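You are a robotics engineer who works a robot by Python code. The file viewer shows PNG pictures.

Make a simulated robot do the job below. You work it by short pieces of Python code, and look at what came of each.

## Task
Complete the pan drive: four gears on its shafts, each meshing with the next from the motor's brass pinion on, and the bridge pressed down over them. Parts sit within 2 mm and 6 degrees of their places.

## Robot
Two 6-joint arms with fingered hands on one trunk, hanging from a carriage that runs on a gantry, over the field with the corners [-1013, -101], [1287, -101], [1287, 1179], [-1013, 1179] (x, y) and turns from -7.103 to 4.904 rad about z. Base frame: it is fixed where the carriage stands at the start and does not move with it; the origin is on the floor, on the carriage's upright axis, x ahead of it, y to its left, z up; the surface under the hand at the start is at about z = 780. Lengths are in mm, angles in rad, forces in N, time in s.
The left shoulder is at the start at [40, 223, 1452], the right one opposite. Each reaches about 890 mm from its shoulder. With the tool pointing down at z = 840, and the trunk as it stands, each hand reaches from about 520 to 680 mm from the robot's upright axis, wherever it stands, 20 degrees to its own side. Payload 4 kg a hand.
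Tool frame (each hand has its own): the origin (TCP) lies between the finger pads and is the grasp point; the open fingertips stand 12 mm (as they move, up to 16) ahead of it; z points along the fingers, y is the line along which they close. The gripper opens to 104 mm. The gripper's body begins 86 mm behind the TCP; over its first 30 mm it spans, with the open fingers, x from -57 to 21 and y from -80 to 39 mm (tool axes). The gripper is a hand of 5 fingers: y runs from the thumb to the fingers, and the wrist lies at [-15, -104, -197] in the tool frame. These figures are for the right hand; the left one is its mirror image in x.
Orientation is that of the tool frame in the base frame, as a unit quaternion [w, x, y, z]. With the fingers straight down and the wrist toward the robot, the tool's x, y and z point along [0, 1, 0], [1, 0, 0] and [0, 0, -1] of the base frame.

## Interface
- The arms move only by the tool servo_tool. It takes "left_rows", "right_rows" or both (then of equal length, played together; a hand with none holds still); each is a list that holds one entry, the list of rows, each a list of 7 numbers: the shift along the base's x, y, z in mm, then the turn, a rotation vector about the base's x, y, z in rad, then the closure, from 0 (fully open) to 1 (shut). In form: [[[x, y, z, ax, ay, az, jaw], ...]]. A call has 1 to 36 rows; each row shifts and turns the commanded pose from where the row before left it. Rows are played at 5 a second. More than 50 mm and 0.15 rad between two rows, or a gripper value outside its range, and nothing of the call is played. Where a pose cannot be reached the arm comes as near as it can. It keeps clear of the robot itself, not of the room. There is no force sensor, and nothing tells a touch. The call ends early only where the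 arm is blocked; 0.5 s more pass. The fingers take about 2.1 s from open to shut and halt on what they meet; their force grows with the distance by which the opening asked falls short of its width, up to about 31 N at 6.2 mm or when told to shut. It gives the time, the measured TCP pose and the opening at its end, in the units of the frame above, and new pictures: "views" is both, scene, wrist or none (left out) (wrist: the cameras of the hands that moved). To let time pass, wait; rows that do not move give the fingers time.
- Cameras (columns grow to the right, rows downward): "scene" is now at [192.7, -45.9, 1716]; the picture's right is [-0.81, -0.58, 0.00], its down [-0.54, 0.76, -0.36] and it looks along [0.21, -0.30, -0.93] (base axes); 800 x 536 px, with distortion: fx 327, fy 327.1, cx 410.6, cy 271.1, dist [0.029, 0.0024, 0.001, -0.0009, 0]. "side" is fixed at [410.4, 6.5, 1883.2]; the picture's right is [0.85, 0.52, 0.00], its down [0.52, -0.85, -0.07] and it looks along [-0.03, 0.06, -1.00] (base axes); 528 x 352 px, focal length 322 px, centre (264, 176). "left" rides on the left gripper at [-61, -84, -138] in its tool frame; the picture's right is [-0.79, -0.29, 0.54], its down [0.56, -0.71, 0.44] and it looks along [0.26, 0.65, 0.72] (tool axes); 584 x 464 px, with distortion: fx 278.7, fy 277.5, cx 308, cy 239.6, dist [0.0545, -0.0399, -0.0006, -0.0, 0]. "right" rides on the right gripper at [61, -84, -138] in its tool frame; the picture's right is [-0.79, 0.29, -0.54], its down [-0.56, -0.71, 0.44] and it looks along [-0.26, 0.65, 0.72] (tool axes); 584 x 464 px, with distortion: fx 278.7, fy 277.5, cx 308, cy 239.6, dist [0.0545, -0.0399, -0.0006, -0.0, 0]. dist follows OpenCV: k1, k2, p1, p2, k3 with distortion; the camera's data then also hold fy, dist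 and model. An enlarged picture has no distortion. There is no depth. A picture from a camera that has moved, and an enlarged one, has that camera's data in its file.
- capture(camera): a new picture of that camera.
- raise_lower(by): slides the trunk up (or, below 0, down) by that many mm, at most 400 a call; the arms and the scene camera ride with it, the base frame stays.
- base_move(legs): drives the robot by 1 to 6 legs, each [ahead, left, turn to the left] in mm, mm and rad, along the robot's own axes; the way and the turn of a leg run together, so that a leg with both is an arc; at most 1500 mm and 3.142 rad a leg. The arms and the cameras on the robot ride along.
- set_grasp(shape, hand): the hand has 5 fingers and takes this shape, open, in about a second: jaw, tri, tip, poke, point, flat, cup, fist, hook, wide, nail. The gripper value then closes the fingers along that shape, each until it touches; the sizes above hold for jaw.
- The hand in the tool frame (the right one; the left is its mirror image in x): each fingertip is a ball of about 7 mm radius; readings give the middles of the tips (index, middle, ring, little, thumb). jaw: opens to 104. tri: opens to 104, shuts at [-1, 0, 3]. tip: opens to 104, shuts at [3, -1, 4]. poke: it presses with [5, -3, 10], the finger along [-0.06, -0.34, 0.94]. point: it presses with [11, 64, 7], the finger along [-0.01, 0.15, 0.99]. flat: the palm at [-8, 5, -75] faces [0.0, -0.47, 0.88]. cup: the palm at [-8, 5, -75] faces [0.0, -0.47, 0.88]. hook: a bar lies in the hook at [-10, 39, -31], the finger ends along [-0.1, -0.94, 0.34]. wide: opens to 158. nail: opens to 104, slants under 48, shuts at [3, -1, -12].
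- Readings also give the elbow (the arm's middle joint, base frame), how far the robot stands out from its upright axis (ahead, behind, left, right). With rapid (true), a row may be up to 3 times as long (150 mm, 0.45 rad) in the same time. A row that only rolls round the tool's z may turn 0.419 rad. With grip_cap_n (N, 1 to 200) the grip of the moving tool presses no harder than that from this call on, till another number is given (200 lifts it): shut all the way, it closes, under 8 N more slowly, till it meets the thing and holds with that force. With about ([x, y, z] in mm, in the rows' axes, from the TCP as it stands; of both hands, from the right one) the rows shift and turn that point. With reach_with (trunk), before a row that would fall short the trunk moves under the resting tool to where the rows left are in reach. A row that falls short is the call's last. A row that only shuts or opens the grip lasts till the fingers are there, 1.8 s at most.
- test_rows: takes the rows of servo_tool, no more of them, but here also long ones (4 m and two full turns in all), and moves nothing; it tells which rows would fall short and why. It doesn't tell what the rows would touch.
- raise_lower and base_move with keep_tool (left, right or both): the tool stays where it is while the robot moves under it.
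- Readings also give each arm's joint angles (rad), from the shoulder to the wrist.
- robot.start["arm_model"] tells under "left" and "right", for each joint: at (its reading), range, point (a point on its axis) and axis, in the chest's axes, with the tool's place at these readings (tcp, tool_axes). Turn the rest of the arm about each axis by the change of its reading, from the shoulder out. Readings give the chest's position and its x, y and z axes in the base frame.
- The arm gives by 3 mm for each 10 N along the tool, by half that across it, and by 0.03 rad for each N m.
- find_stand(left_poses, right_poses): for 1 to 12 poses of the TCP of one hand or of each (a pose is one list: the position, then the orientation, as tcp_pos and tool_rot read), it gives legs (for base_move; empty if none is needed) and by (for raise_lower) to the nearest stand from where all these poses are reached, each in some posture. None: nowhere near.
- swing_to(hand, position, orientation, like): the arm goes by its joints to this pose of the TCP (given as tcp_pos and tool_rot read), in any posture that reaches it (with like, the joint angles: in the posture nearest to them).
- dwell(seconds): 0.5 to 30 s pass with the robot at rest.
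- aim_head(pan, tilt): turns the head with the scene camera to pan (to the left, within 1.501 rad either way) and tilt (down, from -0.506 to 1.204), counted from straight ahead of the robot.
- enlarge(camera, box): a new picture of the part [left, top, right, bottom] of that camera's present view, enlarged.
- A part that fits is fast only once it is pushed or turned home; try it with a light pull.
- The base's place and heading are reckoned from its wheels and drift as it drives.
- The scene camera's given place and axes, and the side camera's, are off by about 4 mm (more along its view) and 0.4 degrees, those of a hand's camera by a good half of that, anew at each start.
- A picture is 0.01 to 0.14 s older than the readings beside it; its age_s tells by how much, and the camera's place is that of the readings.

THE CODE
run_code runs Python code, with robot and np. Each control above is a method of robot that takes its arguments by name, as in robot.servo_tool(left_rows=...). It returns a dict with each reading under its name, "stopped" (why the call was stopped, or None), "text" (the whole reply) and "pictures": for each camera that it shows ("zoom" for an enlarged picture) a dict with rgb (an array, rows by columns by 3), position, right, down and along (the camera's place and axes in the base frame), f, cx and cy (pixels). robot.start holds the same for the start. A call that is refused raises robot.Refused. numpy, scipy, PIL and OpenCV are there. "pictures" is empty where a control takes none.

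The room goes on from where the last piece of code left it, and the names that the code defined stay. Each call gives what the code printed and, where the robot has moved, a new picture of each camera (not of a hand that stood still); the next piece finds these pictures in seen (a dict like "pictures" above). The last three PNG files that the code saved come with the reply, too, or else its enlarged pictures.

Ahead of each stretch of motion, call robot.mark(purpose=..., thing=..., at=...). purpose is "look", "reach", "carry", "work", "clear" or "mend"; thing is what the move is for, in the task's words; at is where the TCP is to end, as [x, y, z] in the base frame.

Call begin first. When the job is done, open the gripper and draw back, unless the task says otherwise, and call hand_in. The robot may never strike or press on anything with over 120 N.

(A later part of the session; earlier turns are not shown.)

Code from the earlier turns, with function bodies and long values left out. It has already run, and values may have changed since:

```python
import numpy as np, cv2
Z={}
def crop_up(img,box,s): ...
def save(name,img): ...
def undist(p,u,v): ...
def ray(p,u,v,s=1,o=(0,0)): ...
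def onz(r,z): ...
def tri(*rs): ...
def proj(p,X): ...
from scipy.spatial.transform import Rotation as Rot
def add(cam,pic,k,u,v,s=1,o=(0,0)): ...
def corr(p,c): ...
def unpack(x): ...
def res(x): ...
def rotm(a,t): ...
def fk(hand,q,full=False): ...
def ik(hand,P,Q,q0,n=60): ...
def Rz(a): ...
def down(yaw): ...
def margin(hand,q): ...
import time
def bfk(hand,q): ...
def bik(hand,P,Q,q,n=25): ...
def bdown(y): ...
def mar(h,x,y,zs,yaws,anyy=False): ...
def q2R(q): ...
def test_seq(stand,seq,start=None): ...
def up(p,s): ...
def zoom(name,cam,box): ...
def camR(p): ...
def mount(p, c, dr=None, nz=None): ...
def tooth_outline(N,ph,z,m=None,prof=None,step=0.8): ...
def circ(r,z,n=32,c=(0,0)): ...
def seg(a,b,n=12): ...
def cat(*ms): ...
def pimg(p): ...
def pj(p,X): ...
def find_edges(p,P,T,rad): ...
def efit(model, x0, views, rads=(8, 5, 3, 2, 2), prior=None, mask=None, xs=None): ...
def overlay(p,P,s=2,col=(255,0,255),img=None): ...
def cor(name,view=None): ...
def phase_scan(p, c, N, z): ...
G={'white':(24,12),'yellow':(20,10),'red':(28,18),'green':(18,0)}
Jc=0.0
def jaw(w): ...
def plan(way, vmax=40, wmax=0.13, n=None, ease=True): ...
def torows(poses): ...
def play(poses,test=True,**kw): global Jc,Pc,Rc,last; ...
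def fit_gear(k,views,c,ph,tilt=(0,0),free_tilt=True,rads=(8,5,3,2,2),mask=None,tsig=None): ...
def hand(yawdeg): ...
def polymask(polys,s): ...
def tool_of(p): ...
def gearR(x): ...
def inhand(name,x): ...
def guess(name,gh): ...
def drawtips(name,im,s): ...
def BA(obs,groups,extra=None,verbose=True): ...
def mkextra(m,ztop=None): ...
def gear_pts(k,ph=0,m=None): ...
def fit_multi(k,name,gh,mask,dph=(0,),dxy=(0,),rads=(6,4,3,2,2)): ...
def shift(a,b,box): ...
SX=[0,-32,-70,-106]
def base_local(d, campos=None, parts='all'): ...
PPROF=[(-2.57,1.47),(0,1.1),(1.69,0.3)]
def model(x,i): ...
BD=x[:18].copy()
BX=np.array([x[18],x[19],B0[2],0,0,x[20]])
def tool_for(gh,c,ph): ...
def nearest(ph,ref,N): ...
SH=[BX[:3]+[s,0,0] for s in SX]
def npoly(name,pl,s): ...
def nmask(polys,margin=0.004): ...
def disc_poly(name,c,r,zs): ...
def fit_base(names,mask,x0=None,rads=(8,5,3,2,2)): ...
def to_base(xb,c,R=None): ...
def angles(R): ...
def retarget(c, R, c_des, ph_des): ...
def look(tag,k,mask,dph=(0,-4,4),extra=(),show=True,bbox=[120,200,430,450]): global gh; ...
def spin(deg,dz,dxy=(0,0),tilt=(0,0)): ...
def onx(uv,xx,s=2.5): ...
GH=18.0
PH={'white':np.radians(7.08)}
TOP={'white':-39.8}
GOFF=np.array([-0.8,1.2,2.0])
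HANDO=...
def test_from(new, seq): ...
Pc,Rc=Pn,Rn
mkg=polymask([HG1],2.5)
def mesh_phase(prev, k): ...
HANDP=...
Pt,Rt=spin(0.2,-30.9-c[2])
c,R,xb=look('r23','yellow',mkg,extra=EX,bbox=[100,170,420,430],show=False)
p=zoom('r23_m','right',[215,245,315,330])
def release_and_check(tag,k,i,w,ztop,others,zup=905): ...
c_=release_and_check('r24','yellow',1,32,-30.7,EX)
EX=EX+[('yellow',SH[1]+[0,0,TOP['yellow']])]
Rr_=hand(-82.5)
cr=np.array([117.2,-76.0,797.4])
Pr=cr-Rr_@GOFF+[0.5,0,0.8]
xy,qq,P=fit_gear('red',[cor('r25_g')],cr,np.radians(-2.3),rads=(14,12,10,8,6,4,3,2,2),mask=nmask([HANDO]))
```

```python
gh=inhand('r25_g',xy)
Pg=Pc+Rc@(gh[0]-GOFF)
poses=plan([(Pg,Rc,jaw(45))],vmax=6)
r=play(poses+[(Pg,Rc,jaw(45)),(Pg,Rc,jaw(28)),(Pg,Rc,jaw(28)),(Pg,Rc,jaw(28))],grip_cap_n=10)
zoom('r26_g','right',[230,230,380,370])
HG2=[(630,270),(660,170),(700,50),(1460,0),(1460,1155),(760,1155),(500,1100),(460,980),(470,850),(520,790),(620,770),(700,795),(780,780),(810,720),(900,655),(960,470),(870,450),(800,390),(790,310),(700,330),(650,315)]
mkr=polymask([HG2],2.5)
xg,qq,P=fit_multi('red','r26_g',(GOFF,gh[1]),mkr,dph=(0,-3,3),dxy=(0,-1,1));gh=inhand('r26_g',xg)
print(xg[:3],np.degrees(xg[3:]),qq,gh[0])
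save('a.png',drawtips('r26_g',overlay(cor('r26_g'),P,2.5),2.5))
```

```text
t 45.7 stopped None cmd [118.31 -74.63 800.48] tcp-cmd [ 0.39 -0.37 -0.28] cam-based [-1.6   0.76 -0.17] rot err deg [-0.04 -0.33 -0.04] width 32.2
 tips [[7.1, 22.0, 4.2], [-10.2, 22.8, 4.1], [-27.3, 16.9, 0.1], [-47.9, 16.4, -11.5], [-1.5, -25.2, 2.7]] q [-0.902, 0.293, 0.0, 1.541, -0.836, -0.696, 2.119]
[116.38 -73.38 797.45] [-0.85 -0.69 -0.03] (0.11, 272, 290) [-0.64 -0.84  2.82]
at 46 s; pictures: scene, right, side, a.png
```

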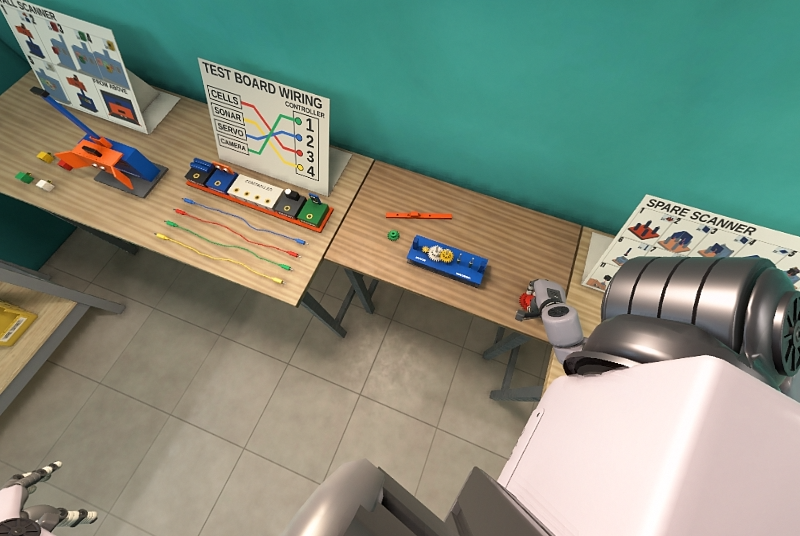

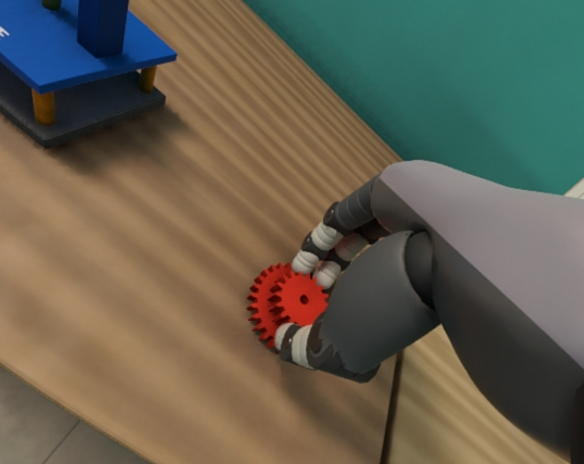

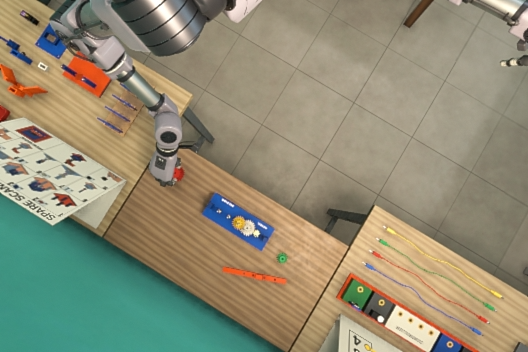

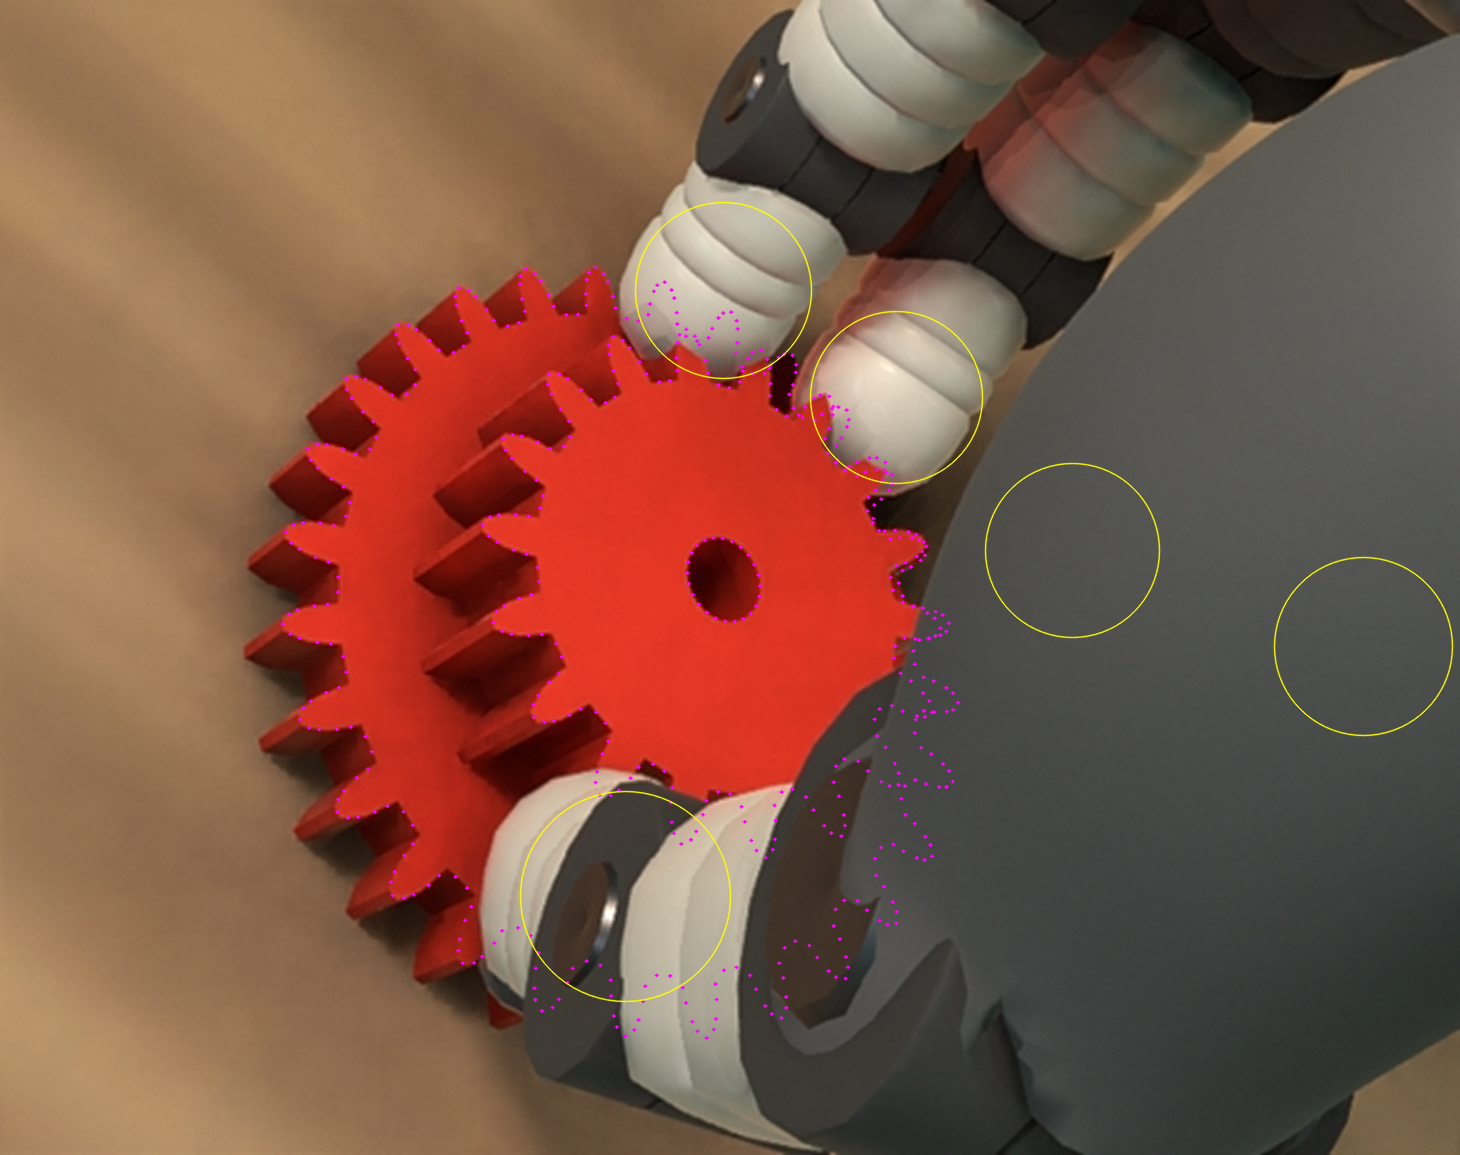

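```python
phr=mesh_phase('yellow','red')
robot.mark(purpose='carry',thing='red gear to the third shaft',at=[353.5,-101,863])
r=play(plan([(Pc+[3,0,30],Rc,Jc)],vmax=14))
zoom('r27_g','right',[230,230,380,370])
xg,qq,P=fit_multi('red','r27_g',gh,mkr,dph=(0,-3,3),dxy=(0,-1,1));g2=inhand('r27_g',xg)
print(xg[:3],np.degrees(xg[3:]),qq,g2[0])
if qq[0]<0.2 and np.linalg.norm(g2[0]-gh[0])<1.5:
    gh=g2
    Pt,Rt=tool_for(gh,SH[2]+[0,0,GH+6],nearest(phr,np.radians(-7),28));Pt=Pt+[0.3,0.5,1.0];print(Pt)
    r=play(plan([([150,-80,872],Rc,Jc),([225,-88,915],Rt,Jc),(Pt+[-8,0,7],Rt,Jc),(Pt,Rt,Jc)],vmax=32))
    HANDR=npoly('r26_g',[(615,290),(660,180),(700,50),(1460,-400),(2500,0),(2500,1300),(510,1300),(470,980),(475,870),(530,790),(620,760),(700,790),(780,780),(810,730),(900,665),(960,480),(890,500),(800,420),(790,350),(700,365),(640,360)],2.5)
    HANDP0=HANDP
    if r: c,R,xb=look('r28','red',mkr,extra=EX,dph=(0,-3,3),bbox=[60,170,400,440])
```

```text
t 47.0 stopped None cmd [121.31 -74.63 830.48] tcp-cmd [ 0.09 -1.37 -0.78] cam-based [-1.5  -0.64 -1.37] rot err deg [-0.04 -0.33 -0.04] width 31.8
 tips [[7.1, 22.0, 4.2], [-10.2, 22.8, 4.1], [-27.5, 15.7, -0.3], [-46.3, 17.3, -12.5], [-0.8, -23.6, 3.5]] q [-0.967, 0.321, 0.0, 1.679, -0.763, -0.764, 2.059]
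[119.64 -75.08 826.07] [-0.98 -0.5  -0.79] (0.11, 277, 289) [-0.65 -0.64  3.01]
[ 353.83 -101.12  909.92]
t 49.7 stopped None cmd [ 353.83 -101.12  909.92] tcp-cmd [ 0.57  0.72 -0.92] cam-based [-1.97  0.63 -1.17] rot err deg [-0.33  0.16  0.1 ] width 32.2
 tips [[7.1, 22.0, 4.2], [-10.1, 22.5, 3.3], [-27.5, 15.7, -0.3], [-46.3, 17.3, -12.5], [-0.4, -23.8, 2.8]] q [-0.361, 0.175, 0.0, 1.834, -0.517, -1.388, 1.491]
gear fit (0.13, 279, 294) in hand [-0.51 -0.71  2.87] moved [ 0.14 -0.07 -0.13] [-0.13 -0.75  0.19]
base fit (0.38, 211, 245) [-3.03  1.71  2.54] [-0.03 -0.77  0.01] GEAR in base [-68.7   -1.17  23.  ] [-9.8  -0.38  1.7 ]
at 50 s; pictures: scene, right, side, a.png
```

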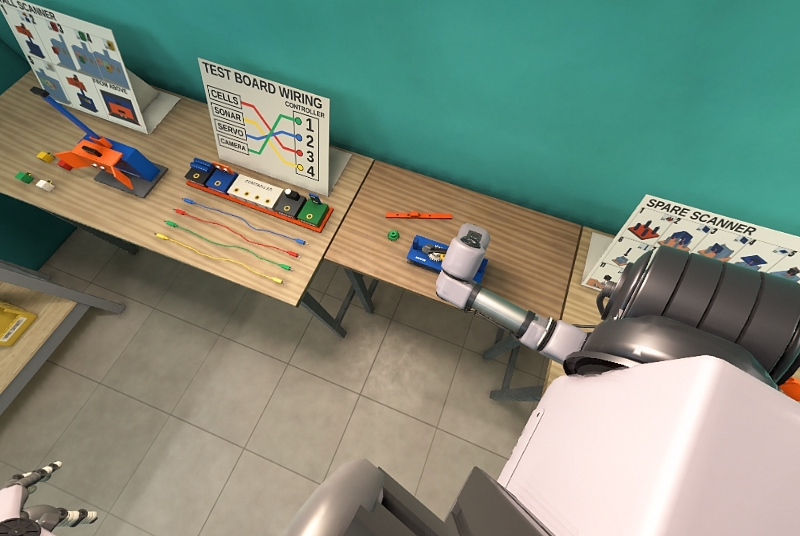

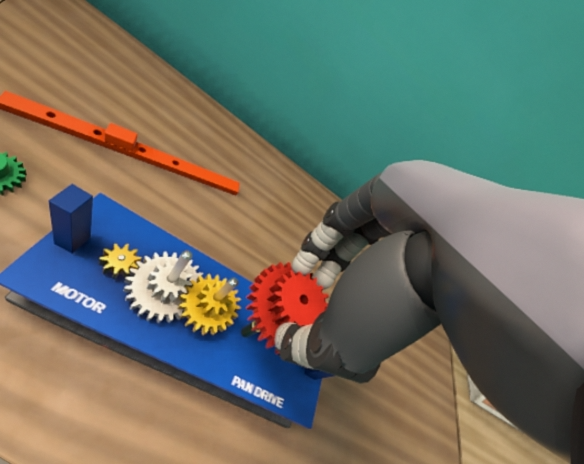

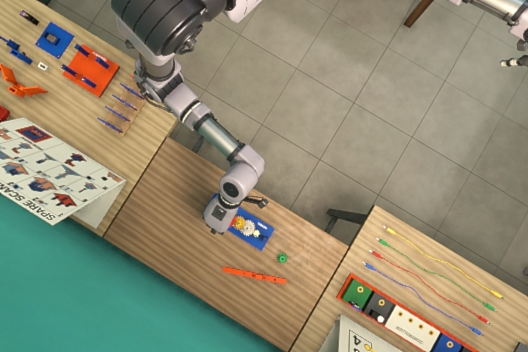

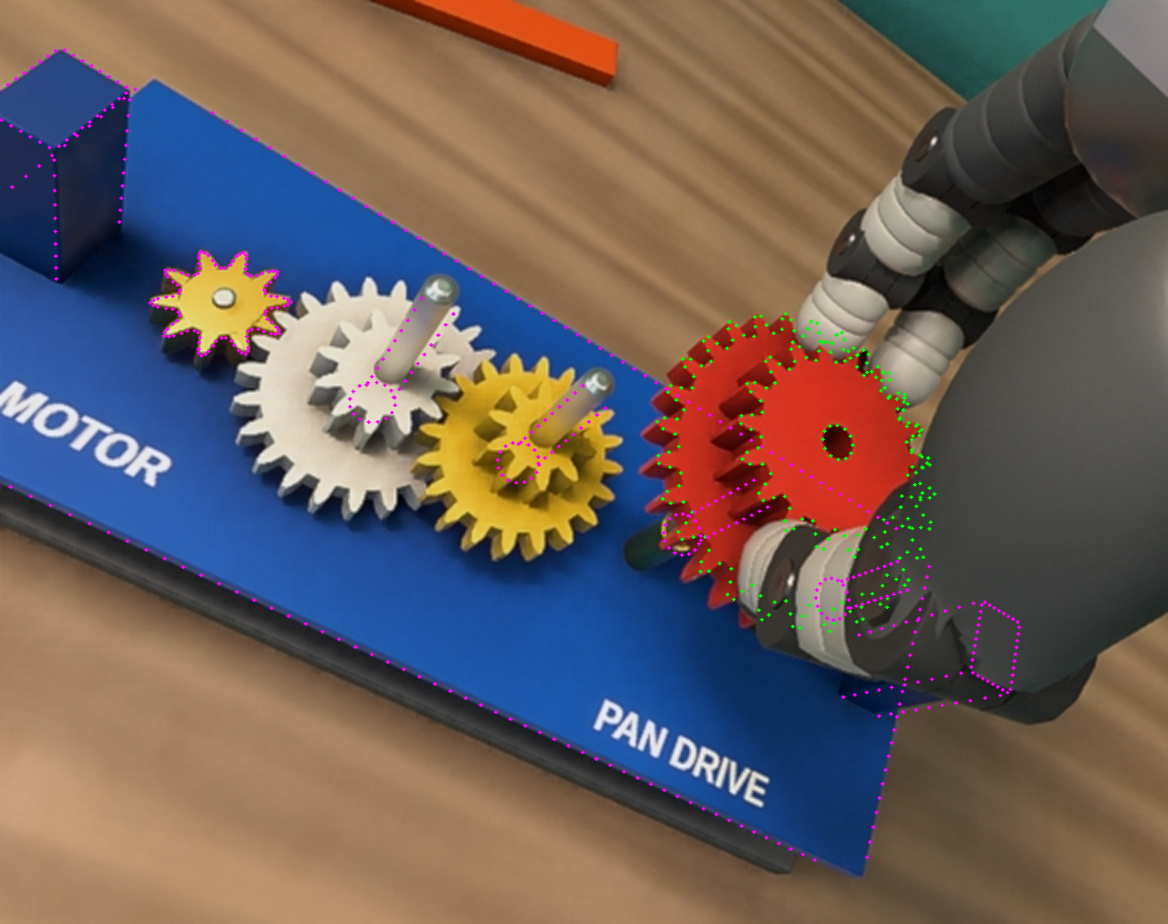

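```python
SEAT={'white':0,'yellow':1}
def fit_base2(names,polys,seated,rads=(8,5,3,2,2)):
    V=[cor(n) for n in names]
    P0,T0=base_local(BD,V[0]['position']-BX[:3]);nb=len(P0)
    gp=[gear_pts(k) for k in seated]
    gpol=[]
    for k in seated:
        cc=SH[SEAT[k]]+[0,0,TOP[k]];gpol+=[disc_poly(names[0],cc,G[k][0]+2.5,[-18,-11]),disc_poly(names[0],cc,(G[k][1] or 8)+2.5,[0,-11])]
    m1=nmask(polys+gpol);m2=nmask(polys)
    def mask(p,P,i): return np.r_[m1(p,P[:nb],i),m2(p,P[nb:],i)]
    def model(x,i):
        ms=[(P0,T0)]
        for j,k in enumerate(seated):
            Rk=Rz(x[6+4*j+3]);ms.append((gp[j][0]@Rk.T+[SX[SEAT[k]],0,TOP[k]]+x[6+4*j:9+4*j],gp[j][1]@Rk.T))
        P,T=cat(*ms);R=Rot.from_rotvec(x[3:6]).as_matrix();return P@R.T+x[:3],T@R.T
    x0=np.r_[BX[:3]+[-0.8,1,0.2],0,0,0,np.concatenate([[0,0,0,PH[k]] for k in seated])]
    pr=lambda x:np.r_[x[3:6]/0.0015,np.concatenate([x[6+4*j:9+4*j]/[0.1,0.1,0.15] for j in range(len(seated))])]
    x,qq=efit(model,x0,V,rads,mask=mask,prior=pr,xs=np.r_[1,1,1,.01,.01,.01,np.tile([1,1,1,.03],len(seated))])
    return x,qq,model(x,0)[0]
def held_polys(name,k,xg): return [HANDP,HANDR,disc_poly(name,xg[:3],G[k][0]+2,[-18,-11]),disc_poly(name,xg[:3],(G[k][1] or 8)+2,[0,-11])]
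zoom('r28_b1','right',[0,180,150,330]);zoom('r28_b2','right',[115,240,255,350]);zoom('r28_b3','right',[190,320,350,440])
xg,qq,P=fit_multi('red','r28_g',gh,mkr)
for nm in (['r28_b'],['r28_b2'],['r28_b1','r28_b2','r28_b3']):
    xb,qb,Pb=fit_base2(nm,held_polys('r28_g','red',xg),['white','yellow']);c,R=to_base(xb,xg[:3],gearR(xg))
    print(nm,qb,xb[:3]-BX[:3],np.degrees(xb[3:6]),xb[6:9],xb[10:13],np.degrees(xb[[9,13]]),'GEAR',c,angles(R))
save('a.png',np.hstack([overlay(cor(n),Pb,1.3) for n in ('r28_b1','r28_b2')]))
```

```text
['r28_b'] (0.19, 881, 961) [-2.04  1.14  1.42] [-0.07 -0.06 -0.38] [0.12 0.01 0.09] [ 0.37 -0.12  0.07] [7.29 0.07] GEAR [-69.96  -1.09  23.26] [-9.42 -0.34  0.99]
['r28_b2'] (0.12, 712, 758) [-1.8   0.54  0.98] [ 0.03 -0.01 -0.12] [-0.08  0.36  0.19] [ 0.08  0.33 -0.03] [ 7.03 -0.28] GEAR [-70.23  -0.13  23.66] [-9.69 -0.43  0.94]
['r28_b1', 'r28_b2', 'r28_b3'] (0.17, 1128, 1233) [-1.83  0.81  1.13] [-0.01  0.02 -0.41] [-0.02  0.13  0.07] [ 0.15 -0.05 -0.11] [7.32 0.01] GEAR [-70.21  -0.78  23.46] [-9.39 -0.4   0.91]
at 50 s; pictures: a.png
```

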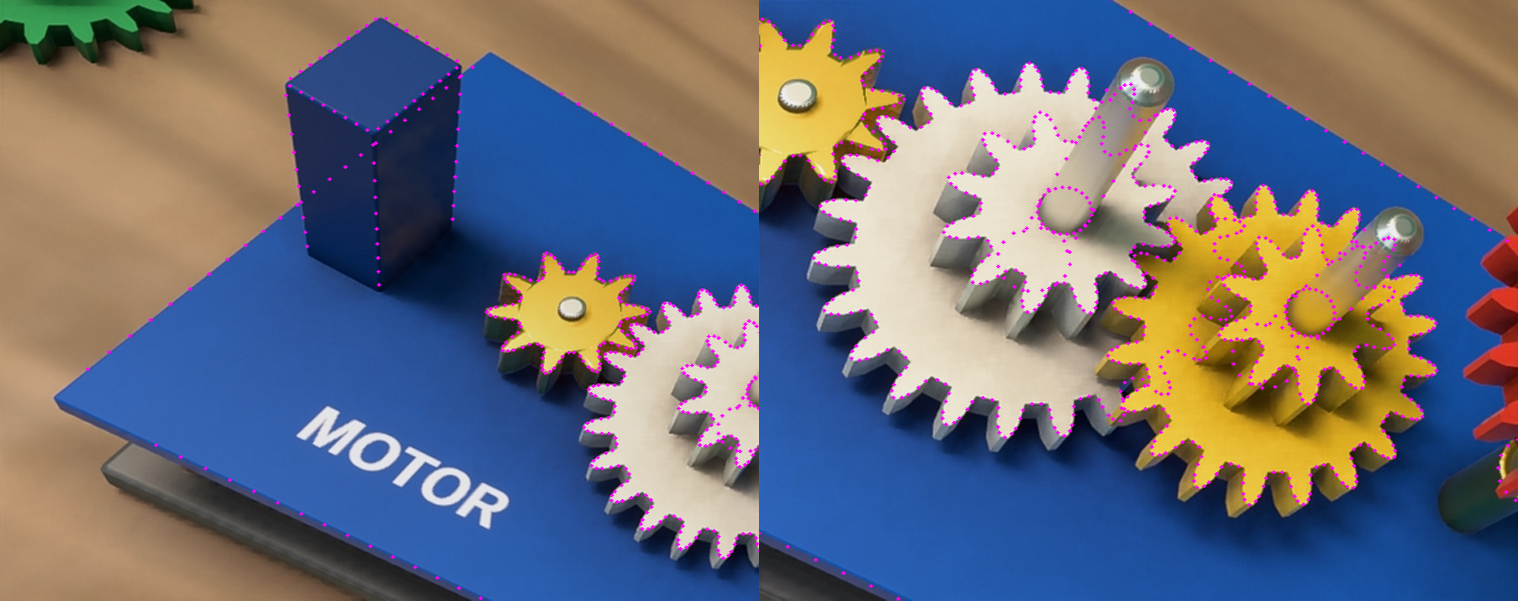

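```python
def base_local2(campos,seated,th=3.0,ztip=-1.8):
    x0,x1,hy,zp=-151,79,42,-62.4;zt=-11.0;ph=7.95;ms=[]
    zz=lambda out: zp-th if out else zp
    ms+=[seg([x0,-hy,zz(campos[1]<-hy)],[x1,-hy,zz(campos[1]<-hy)],70),seg([x0,hy,zz(campos[1]>hy)],[x1,hy,zz(campos[1]>hy)],70),seg([x0,-hy,zz(campos[0]<x0)],[x0,hy,zz(campos[0]<x0)],30),seg([x1,-hy,zz(campos[0]>x1)],[x1,hy,zz(campos[0]>x1)],30)]
    for u,v in((60.1,71.95),(-143.9,-132.05)):
        ms+=[seg([u,-ph,zt],[v,-ph,zt],8),seg([u,ph,zt],[v,ph,zt],8),seg([u,-ph,zt],[u,ph,zt],10),seg([v,-ph,zt],[v,ph,zt],10)]
        for xx in(u,v):
            for yy in(-ph,ph):
                if not((campos[0]-xx)*(xx-(u+v)/2)<0 and (campos[1]-yy)*yy<0): ms.append(seg([xx,yy,zt],[xx,yy,zp],12))
    P,T=tooth_outline(10,PMOT,-50.26,prof=PPROF);ms.append((P[::2]+[34,0,0],T[::2]))
    sh=[];on=[SEAT[k] for k in seated]
    for i,sx in enumerate(SX):
        v=np.array([campos[0]-sx,campos[1]]);v/=np.linalg.norm(v);n=np.array([-v[1],v[0]]);cz=-58+9*i
        for sg in(-1,1):
            e=np.array([sx,0])+sg*2.96*n;sh.append(seg([*e,-3],[*e,cz+(21 if i in on else 4)],12))
        P,T=circ(2.96,ztip,24,(sx,0));k=((P[:,:2]-[sx,0])@v)<0;sh.append((P[k],T[k]))
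        if i not in on: ms.append(circ(4.48,cz,16,(sx,0)))
    return cat(*ms),cat(*sh)
PMOT=0.0
def fit_base2(names,polys,seated,rads=(8,5,3,2,2),th=3.0,ztip=-1.8,init=None):
    V=[cor(n) for n in names]
    a,b=base_local2(V[0]['position']-BX[:3],seated,th,ztip);P0,T0=cat(a,b);nb=len(a[0])
    gp=[(gear_pts(k)[0][::2],gear_pts(k)[1][::2]) for k in seated]
    gpol=[]
    for k in seated:
        cc=SH[SEAT[k]]+[0,0,TOP[k]];gpol+=[disc_poly(names[0],cc,G[k][0]+2.5,[-18,-11]),disc_poly(names[0],cc,(G[k][1] or 8)+2.5,[0,-11])]
    m1=nmask(polys+gpol);m2=nmask(polys)
    def mask(p,P,i): return np.r_[m1(p,P[:nb],i),m2(p,P[nb:],i)]
    def model(x,i):
        ms=[(P0,T0)]
        for j,k in enumerate(seated):
            Rk=Rz(x[6+4*j+3]);ms.append((gp[j][0]@Rk.T+[SX[SEAT[k]],0,TOP[k]]+x[6+4*j:9+4*j],gp[j][1]@Rk.T))
        P,T=cat(*ms);R=Rot.from_rotvec(x[3:6]).as_matrix();return P@R.T+x[:3],T@R.T
    x0=np.r_[BX[:3]+([-0.8,1,0.2] if init is None else init),0,0,0,np.concatenate([[0,0,0,PH[k]] for k in seated])]
    pr=lambda x:np.r_[x[3:6]/0.002,np.concatenate([x[6+4*j:9+4*j]/[0.1,0.1,0.3] for j in range(len(seated))])]
    x,qq=efit(model,x0,V,rads,mask=mask,prior=pr,xs=np.r_[1,1,1,.01,.01,.01,np.tile([1,1,1,.03],len(seated))])
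    return x,qq,model(x,0)[0]
for th,zt_ in ((3,-1.8),(3.5,-1.8),(4,-1.8),(3,-1.2),(3,-2.4)):
  for nm in (['r28_b'],['r28_b1','r28_b2','r28_b3']):
    xb,qb,Pb=fit_base2(nm,held_polys('r28_g','red',xg),['white','yellow'],th=th,ztip=zt_);c,R=to_base(xb,xg[:3],gearR(xg))
    print(th,zt_,len(nm),qb,xb[:3]-BX[:3],np.degrees(xb[3:6]),xb[6:9],xb[10:13],np.degrees(xb[[9,13]]),'GEAR',c,angles(R))
xb,qb,Pb=fit_base2(['r28_b1','r28_b2','r28_b3'],held_polys('r28_g','red',xg),['white','yellow'])
save('a.png',np.hstack([overlay(cor(n),Pb,1.5) for n in ('r28_b3','r28_b2')]))
```

```text
3 -1.8 1 (0.17, 612, 653) [-1.92  0.8   1.49] [ 0.16 -0.03 -0.09] [0.01 0.19 0.09] [0.26 0.23 0.02] [ 7.   -0.23] GEAR [-70.1   -0.31  23.17] [-9.71 -0.57  0.97]
3 -1.8 3 (0.21, 711, 780) [-1.86  0.79  1.89] [ 0.26  0.15 -0.15] [ 0.1   0.03 -0.46] [ 0.28 -0.04 -0.91] [ 7.01 -0.3 ] GEAR [-70.23  -0.34  22.53] [-9.65 -0.66  0.78]
3.5 -1.8 1 (0.17, 613, 652) [-1.92  0.7   1.42] [ 0.18 -0.05 -0.06] [0.01 0.28 0.16] [0.24 0.31 0.04] [ 6.97 -0.26] GEAR [-70.1   -0.17  23.25] [-9.74 -0.59  0.98]
3.5 -1.8 3 (0.19, 715, 796) [-1.87  0.69  1.66] [ 0.22  0.1  -0.13] [ 0.07  0.17 -0.2 ] [ 0.23  0.02 -0.79] [ 7.   -0.31] GEAR [-70.2   -0.23  22.84] [-9.67 -0.63  0.83]
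4 -1.8 1 (0.16, 612, 652) [-1.92  0.63  1.35] [ 0.18 -0.06 -0.04] [-0.01  0.41  0.38] [0.23 0.37 0.05] [ 6.95 -0.28] GEAR [-70.1   -0.07  23.34] [-9.76 -0.59  0.99]
4 -1.8 3 (0.19, 715, 800) [-1.91  0.63  1.27] [ 0.12 -0.02 -0.11] [0.02 0.26 0.04] [ 0.19  0.2  -0.28] [ 7.02 -0.3 ] GEAR [-70.11  -0.18  23.38] [-9.69 -0.52  0.95]
3 -1.2 1 (0.15, 614, 653) [-1.91  0.88  1.39] [ 0.06 -0.03 -0.1 ] [0.01 0.15 0.09] [0.24 0.16 0.01] [ 7.01 -0.22] GEAR [-70.11  -0.44  23.27] [-9.7  -0.47  0.96]
3 -1.2 3 (0.19, 718, 800) [-1.88  0.87  1.48] [ 0.06  0.05 -0.14] [ 0.04  0.07 -0.14] [ 0.21 -0.01 -0.49] [ 7.04 -0.27] GEAR [-70.17  -0.48  23.08] [-9.66 -0.46  0.88]
3 -2.4 1 (0.17, 602, 651) [-1.91  0.93  1.35] [ 0.01 -0.04 -0.11] [0.01 0.12 0.08] [ 0.23  0.12 -0.  ] [ 7.02 -0.21] GEAR [-70.11  -0.51  23.32] [-9.69 -0.42  0.97]
3 -2.4 3 (0.19, 712, 789) [-1.9   0.89  1.34] [-0.   -0.01 -0.14] [ 0.02  0.07 -0.07] [ 0.2  -0.   -0.34] [ 7.05 -0.25] GEAR [-70.13  -0.53  23.29] [-9.66 -0.4   0.94]
at 50 s; pictures: a.png
```

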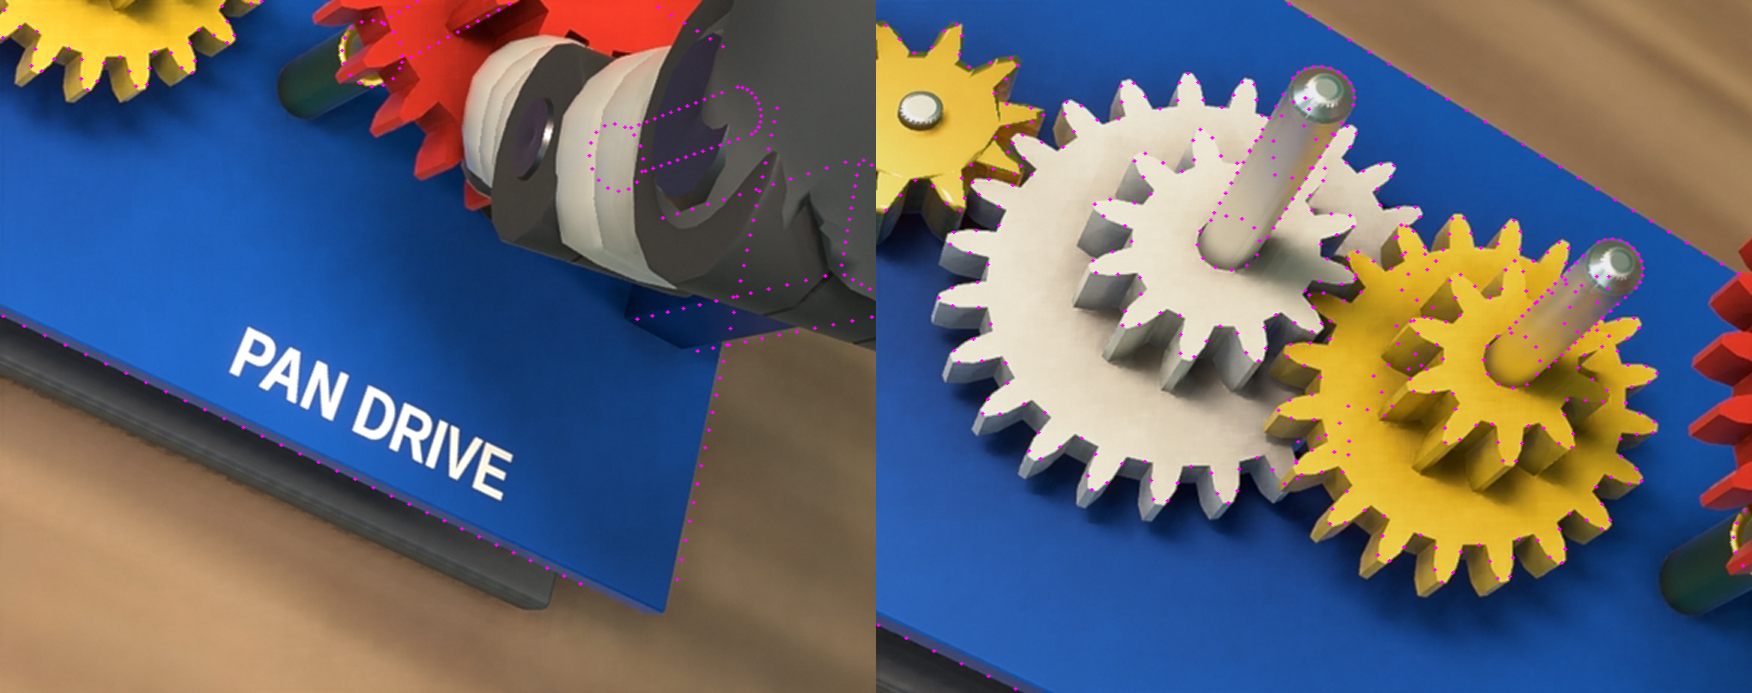

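```python
hp=held_polys('r28_g','red',xg)
for k,nm in (('white','r28_b2'),('yellow','r28_b2'),('white','r28_b'),('yellow','r28_b')):
    xw,qq,P=fit_gear(k,[cor(nm)],SH[SEAT[k]]+[-1.8,1,TOP[k]+1],PH[k],rads=(6,4,3,2,2),mask=nmask(hp));print(k,nm,qq,xw[:3]-SH[SEAT[k]],np.degrees(xw[3:]))
gpol=[]
for k in ('white','yellow'):
    cc=SH[SEAT[k]]+[0,0,TOP[k]];gpol+=[disc_poly('r28_b',cc,G[k][0]+2.5,[-18,-11]),disc_poly('r28_b',cc,(G[k][1] or 8)+2.5,[0,-11])]
zoom('r28_all','right',[0,130,400,440])
for nm in (['r28_all'],['r28_b'],['r28_b1','r28_b2','r28_b3']):
    V=[cor(n) for n in nm];a,b=base_local2(V[0]['position']-BX[:3],['white','yellow'],3.0,-1.8);P0,T0=cat(a,b);nb=len(a[0])
    m1=nmask(hp+gpol);m2=nmask(hp)
    def model(x,i):
        R=Rot.from_rotvec(x[3:6]).as_matrix();return P0@R.T+x[:3],T0@R.T
    x,qq=efit(model,BX+[-2,1,1,0,0,0],V,(12,10,8,6,4,3,2,2),mask=lambda p,P,i:np.r_[m1(p,P[:nb],i),m2(p,P[nb:],i)],xs=[1,1,1,.01,.01,.01])
    print(nm,qq,x[:3]-BX[:3],np.degrees(x[3:]))
    if nm==['r28_all']: save('a.png',overlay(V[0],model(x,0)[0],3))
for n in ('r28_all','r28_b','r28_b1','r28_b2','r28_b3'): print(n,Z[n]['f'],Z[n]['cx'],Z[n]['cy'],Z[n]['rgb'].shape,Z[n]['position'],Z[n]['along'].round(4).tolist())
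```

```text
white r28_b2 (0.13, 338, 361) [ -1.88   0.93 -38.59] [ 6.92  0.06 -0.08]
yellow r28_b2 (0.11, 317, 332) [ -1.71   0.93 -29.61] [-0.41  0.06  0.05]
white r28_b (0.15, 354, 387) [ -1.91   1.28 -37.84] [ 6.92 -0.04 -0.07]
yellow r28_b (0.14, 320, 340) [ -1.59   1.33 -28.71] [-0.34  0.04 -0.  ]
['r28_all'] (0.21, 305, 318) [-1.95  0.66  1.26] [ 0.21  0.01 -0.11]
['r28_b'] (0.16, 272, 282) [-1.93  0.71  1.5 ] [ 0.26 -0.05 -0.09]
['r28_b1', 'r28_b2', 'r28_b3'] (0.27, 252, 294) [-1.84  0.78  1.93] [ 0.28  0.2  -0.15]
r28_all 394.4 454.6 159.9 (462, 584, 3) [ 415.7  -14.  1043.9] [-0.2778, -0.6646, -0.6936]
r28_b 476.0 425.4 118.5 (462, 584, 3) [ 415.7  -14.  1043.9] [-0.2778, -0.6646, -0.6936]
r28_b1 857.4 1004.2 182.5 (462, 584, 3) [ 415.7  -14.  1043.9] [-0.2778, -0.6646, -0.6936]
r28_b2 1175.1 802.8 -1.9 (462, 584, 3) [ 415.7  -14.  1043.9] [-0.2778, -0.6646, -0.6936]
r28_b3 1026.6 430.0 -281.0 (462, 584, 3) [ 415.7  -14.  1043.9] [-0.2778, -0.6646, -0.6936]
at 50 s; pictures: a.png
```

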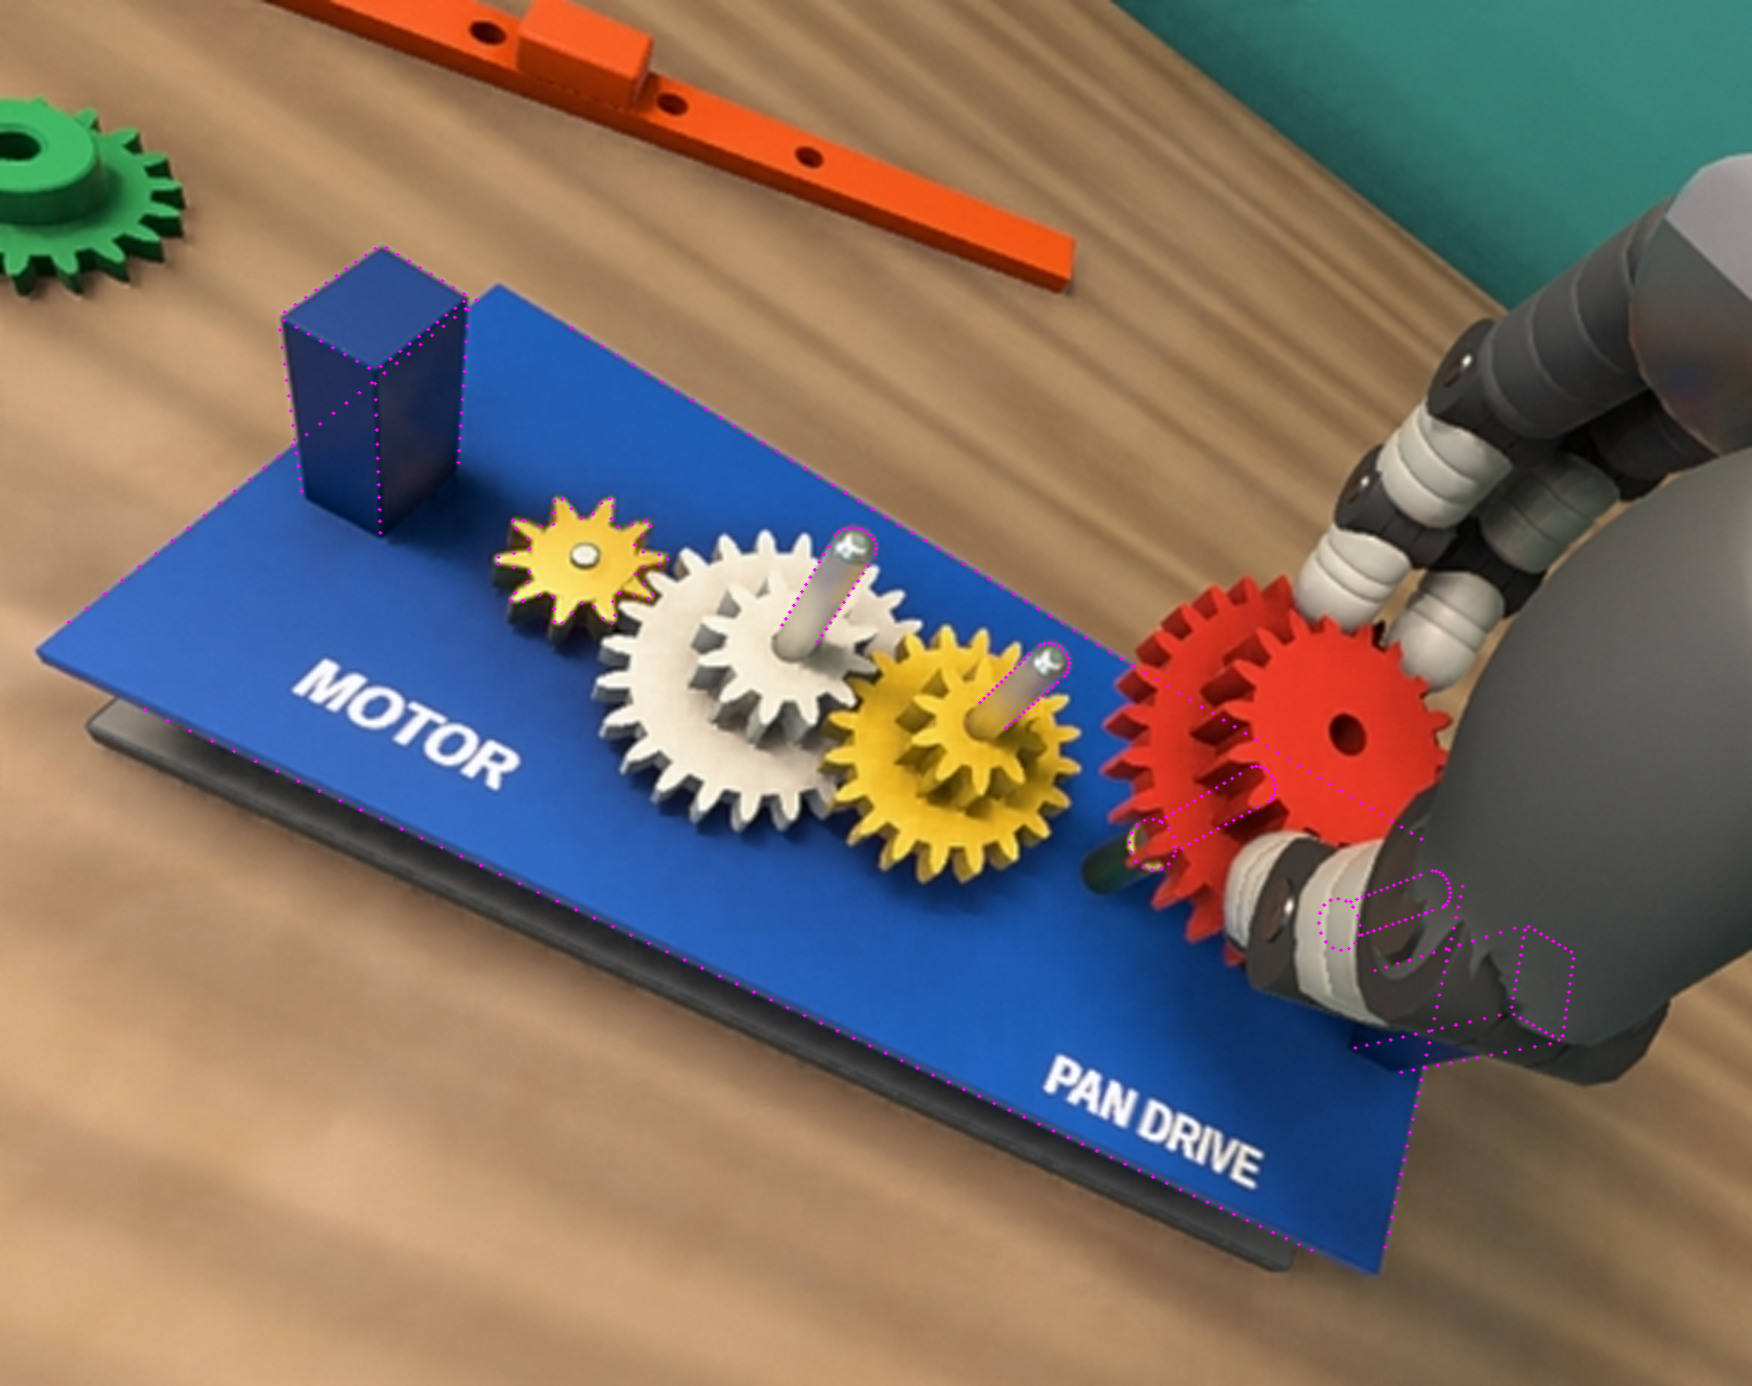

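```python
DN=['x0','x1','hy','zp','th','a0','a1','b0','b1','ph','s2','s3','s4','pz','ztip','c0','rs']
D0=dict(x0=-151,x1=79,hy=42,zp=-62.4,th=3.5,a0=60.1,a1=71.95,b0=-143.9,b1=-132.05,ph=7.95,s2=-32,s3=-70,s4=-106,pz=-50.26,ztip=-1.8,c0=-58,rs=2.96)
def base_local3(d,campos,on):
    x0,x1,hy,zp,th,ph=[d[k] for k in('x0','x1','hy','zp','th','ph')];zt=-11.0;ms=[]
    zz=lambda out: zp-th if out else zp
    ms+=[seg([x0,-hy,zz(campos[1]<-42)],[x1,-hy,zz(campos[1]<-42)],50),seg([x0,hy,zz(campos[1]>42)],[x1,hy,zz(campos[1]>42)],50),seg([x0,-hy,zz(campos[0]<-151)],[x0,hy,zz(campos[0]<-151)],30),seg([x1,-hy,zz(campos[0]>79)],[x1,hy,zz(campos[0]>79)],30)]
    for (u,v),(u0,v0) in(((d['a0'],d['a1']),(60,72)),((d['b0'],d['b1']),(-144,-132))):
        ms+=[seg([u,-ph,zt],[v,-ph,zt],8),seg([u,ph,zt],[v,ph,zt],8),seg([u,-ph,zt],[u,ph,zt],10),seg([v,-ph,zt],[v,ph,zt],10)]
        for xx,xn,sg in((u,u0,-1),(v,v0,1)):
            for yy in(-ph,ph):
                if not((campos[0]-xn)*sg<0 and (campos[1]-np.sign(yy)*8)*yy<0): ms.append(seg([xx,yy,zt],[xx,yy,zp],10))
    P,T=PINO;ms.append((P+[34,0,d['pz']],T))
    sh=[]
    for i,sx in enumerate([0,d['s2'],d['s3'],d['s4']]):
        v=np.array([campos[0]-SX[i],campos[1]]);v/=np.linalg.norm(v);n=np.array([-v[1],v[0]]);cz=d['c0']+9*i
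        for sg in(-1,1):
            e=np.array([sx,0])+sg*d['rs']*n;sh.append(seg([*e,-3],[*e,cz+(21 if i in on else 4)],10))
        P,T=circ(d['rs'],d['ztip'],24,(sx,0));k=(circ(1,0,24)[0][:,:2]@v)<0;sh.append((P[k],T[k]))
        if i not in on:
            P,T=circ(4.48,cz,16,(sx,0));k=(circ(1,0,16)[0][:,:2]@v)>-0.5;ms.append((P[k],T[k]))
    return cat(*ms),cat(*sh)
P_,T_=tooth_outline(10,0,0,prof=PPROF);PINO=(P_[::2],T_[::2])
def gpolys(name,lst): 
    o=[]
    for k,cc in lst: o+=[disc_poly(name,cc,G[k][0]+3,[-18,-11]),disc_poly(name,cc,(G[k][1] or 8)+3,[0,-11])]
    return o
def heldp(name,k): P,R=tool_of(Z[name]);return gpolys(name,[(k,P+R@[-1,2,2])])
VV=[('r2_base','right2',[],[]),('s2_base','scene2',[],[]),('s_base','scene',[],[]),('d_base','side',[],[])]
for n in('r10_b1','r10_b2','r11_b'): VV.append((n,None,[HANDP,HANDO]+heldp(n,'white'),[]))
VV.append(('r14_b',None,[HANDP,HANDO],['white']))
for n in('r19_b','r20_b','r22_b'): VV.append((n,None,[HANDP,HANDO]+heldp(n,'yellow'),['white']))
VV.append(('r24_b',None,[HANDP,HANDO],['white','yellow']))
for n in('r28_all','r28_b1','r28_b2','r28_b3'): VV.append((n,None,hp,['white','yellow']))
grp={n:(n.split('_')[0] if n[0]=='r' else n) for n,*_ in VV};GL=sorted(set(grp.values()))
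Vc=[cor(n,v) for n,v,_,_ in VV];ons=[[SEAT[k] for k in s] for *_,s in VV]
MK=[(nmask(pl+gpolys(n,[(k,SH[SEAT[k]]+[0,0,TOP[k]]) for k in s])),nmask(pl)) for n,v,pl,s in VV]
nd=len(DN);cache={}
def local(x,i):
    key=(i,x[:nd].tobytes())
    if key not in cache:
        if len(cache)>3000: cache.clear()
        a,b=base_local3(dict(zip(DN,x[:nd])),Vc[i]['position']-BX[:3],ons[i]);cache[key]=(*cat(a,b),len(a[0]))
    return cache[key]
def model(x,i):
    P0,T0,nb=local(x,i);g=GL.index(grp[VV[i][0]]);y=x[nd+6*g:nd+6*g+6];R=Rot.from_rotvec(y[3:]).as_matrix();return P0@R.T+BX[:3]+y[:3],T0@R.T
x0=np.r_[[D0[k] for k in DN],np.zeros(6*len(GL))]
for g,nm in enumerate(GL):
    if nm not in('r2','s2_base','s_base','d_base'): x0[nd+6*g:nd+6*g+3]={'r28':[-1.9,0.8,1.2],'r10':[-0.6,0.4,0.3]}.get(nm,[-0.7,0.9,0.2])
def mask(p,P,i):
    nb=local(x0,i)[2];return np.r_[MK[i][0](p,P[:nb],i),MK[i][1](p,P[nb:],i)]
t0=time.time()
x,qq=efit(model,x0,Vc,(8,5,3,2),mask=mask,prior=lambda x:np.r_[(x[nd:].reshape(-1,6)/[1,1,1,.003,.003,.003]).ravel(),(x[:nd]-x0[:nd])/2,(x[12]+106)/0.01],xs=np.r_[np.ones(nd),np.tile([1,1,1,.01,.01,.01],len(GL))])
print(time.time()-t0,qq,dict(zip(DN,x[:nd].round(2))))
for g,nm in enumerate(GL): print(nm,x[nd+6*g:nd+6*g+3],np.degrees(x[nd+6*g+3:nd+6*g+6]))
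i=[v[0] for v in VV].index('r28_all');save('a.png',overlay(Vc[i],model(x,i)[0],3))
xcal=x
```

```text
34.8727753162384 (0.17, 4082, 4416) {'x0': np.float64(-150.91), 'x1': np.float64(78.97), 'hy': np.float64(41.92), 'zp': np.float64(-62.14), 'th': np.float64(4.71), 'a0': np.float64(60.25), 'a1': np.float64(71.83), 'b0': np.float64(-143.72), 'b1': np.float64(-132.13), 'ph': np.float64(7.87), 's2': np.float64(-32.0), 's3': np.float64(-70.01), 's4': np.float64(-106.0), 'pz': np.float64(-50.07), 'ztip': np.float64(-5.02), 'c0': np.float64(-58.07), 'rs': np.float64(2.98)}
d_base [-0.33 -0.1   0.57] [0.13 0.05 0.02]
r10 [-0.61  0.47  0.46] [ 0.14 -0.03  0.02]
r11 [-1.21  0.4   0.73] [ 0.1  -0.01  0.04]
r14 [-1.08  1.14  0.36] [ 0.02  0.08 -0.12]
r19 [-0.29  0.38  0.18] [-0.03 -0.08 -0.05]
r2 [-0.05 -0.08 -0.12] [ 0.12  0.16 -0.05]
r20 [-0.77  0.93  0.79] [ 0.09  0.01 -0.05]
r22 [-0.59  1.38 -0.39] [ 0.07  0.03 -0.05]
r24 [-0.71  1.57  0.48] [ 0.13 -0.03 -0.11]
r28 [-1.92  0.58  1.01] [ 0.1  -0.01 -0.11]
s2_base [0.01 0.07 0.48] [ 0.1   0.17 -0.06]
s_base [ 0.27 -0.09 -0.2 ] [0.09 0.19 0.03]
at 50 s; pictures: a.png
```

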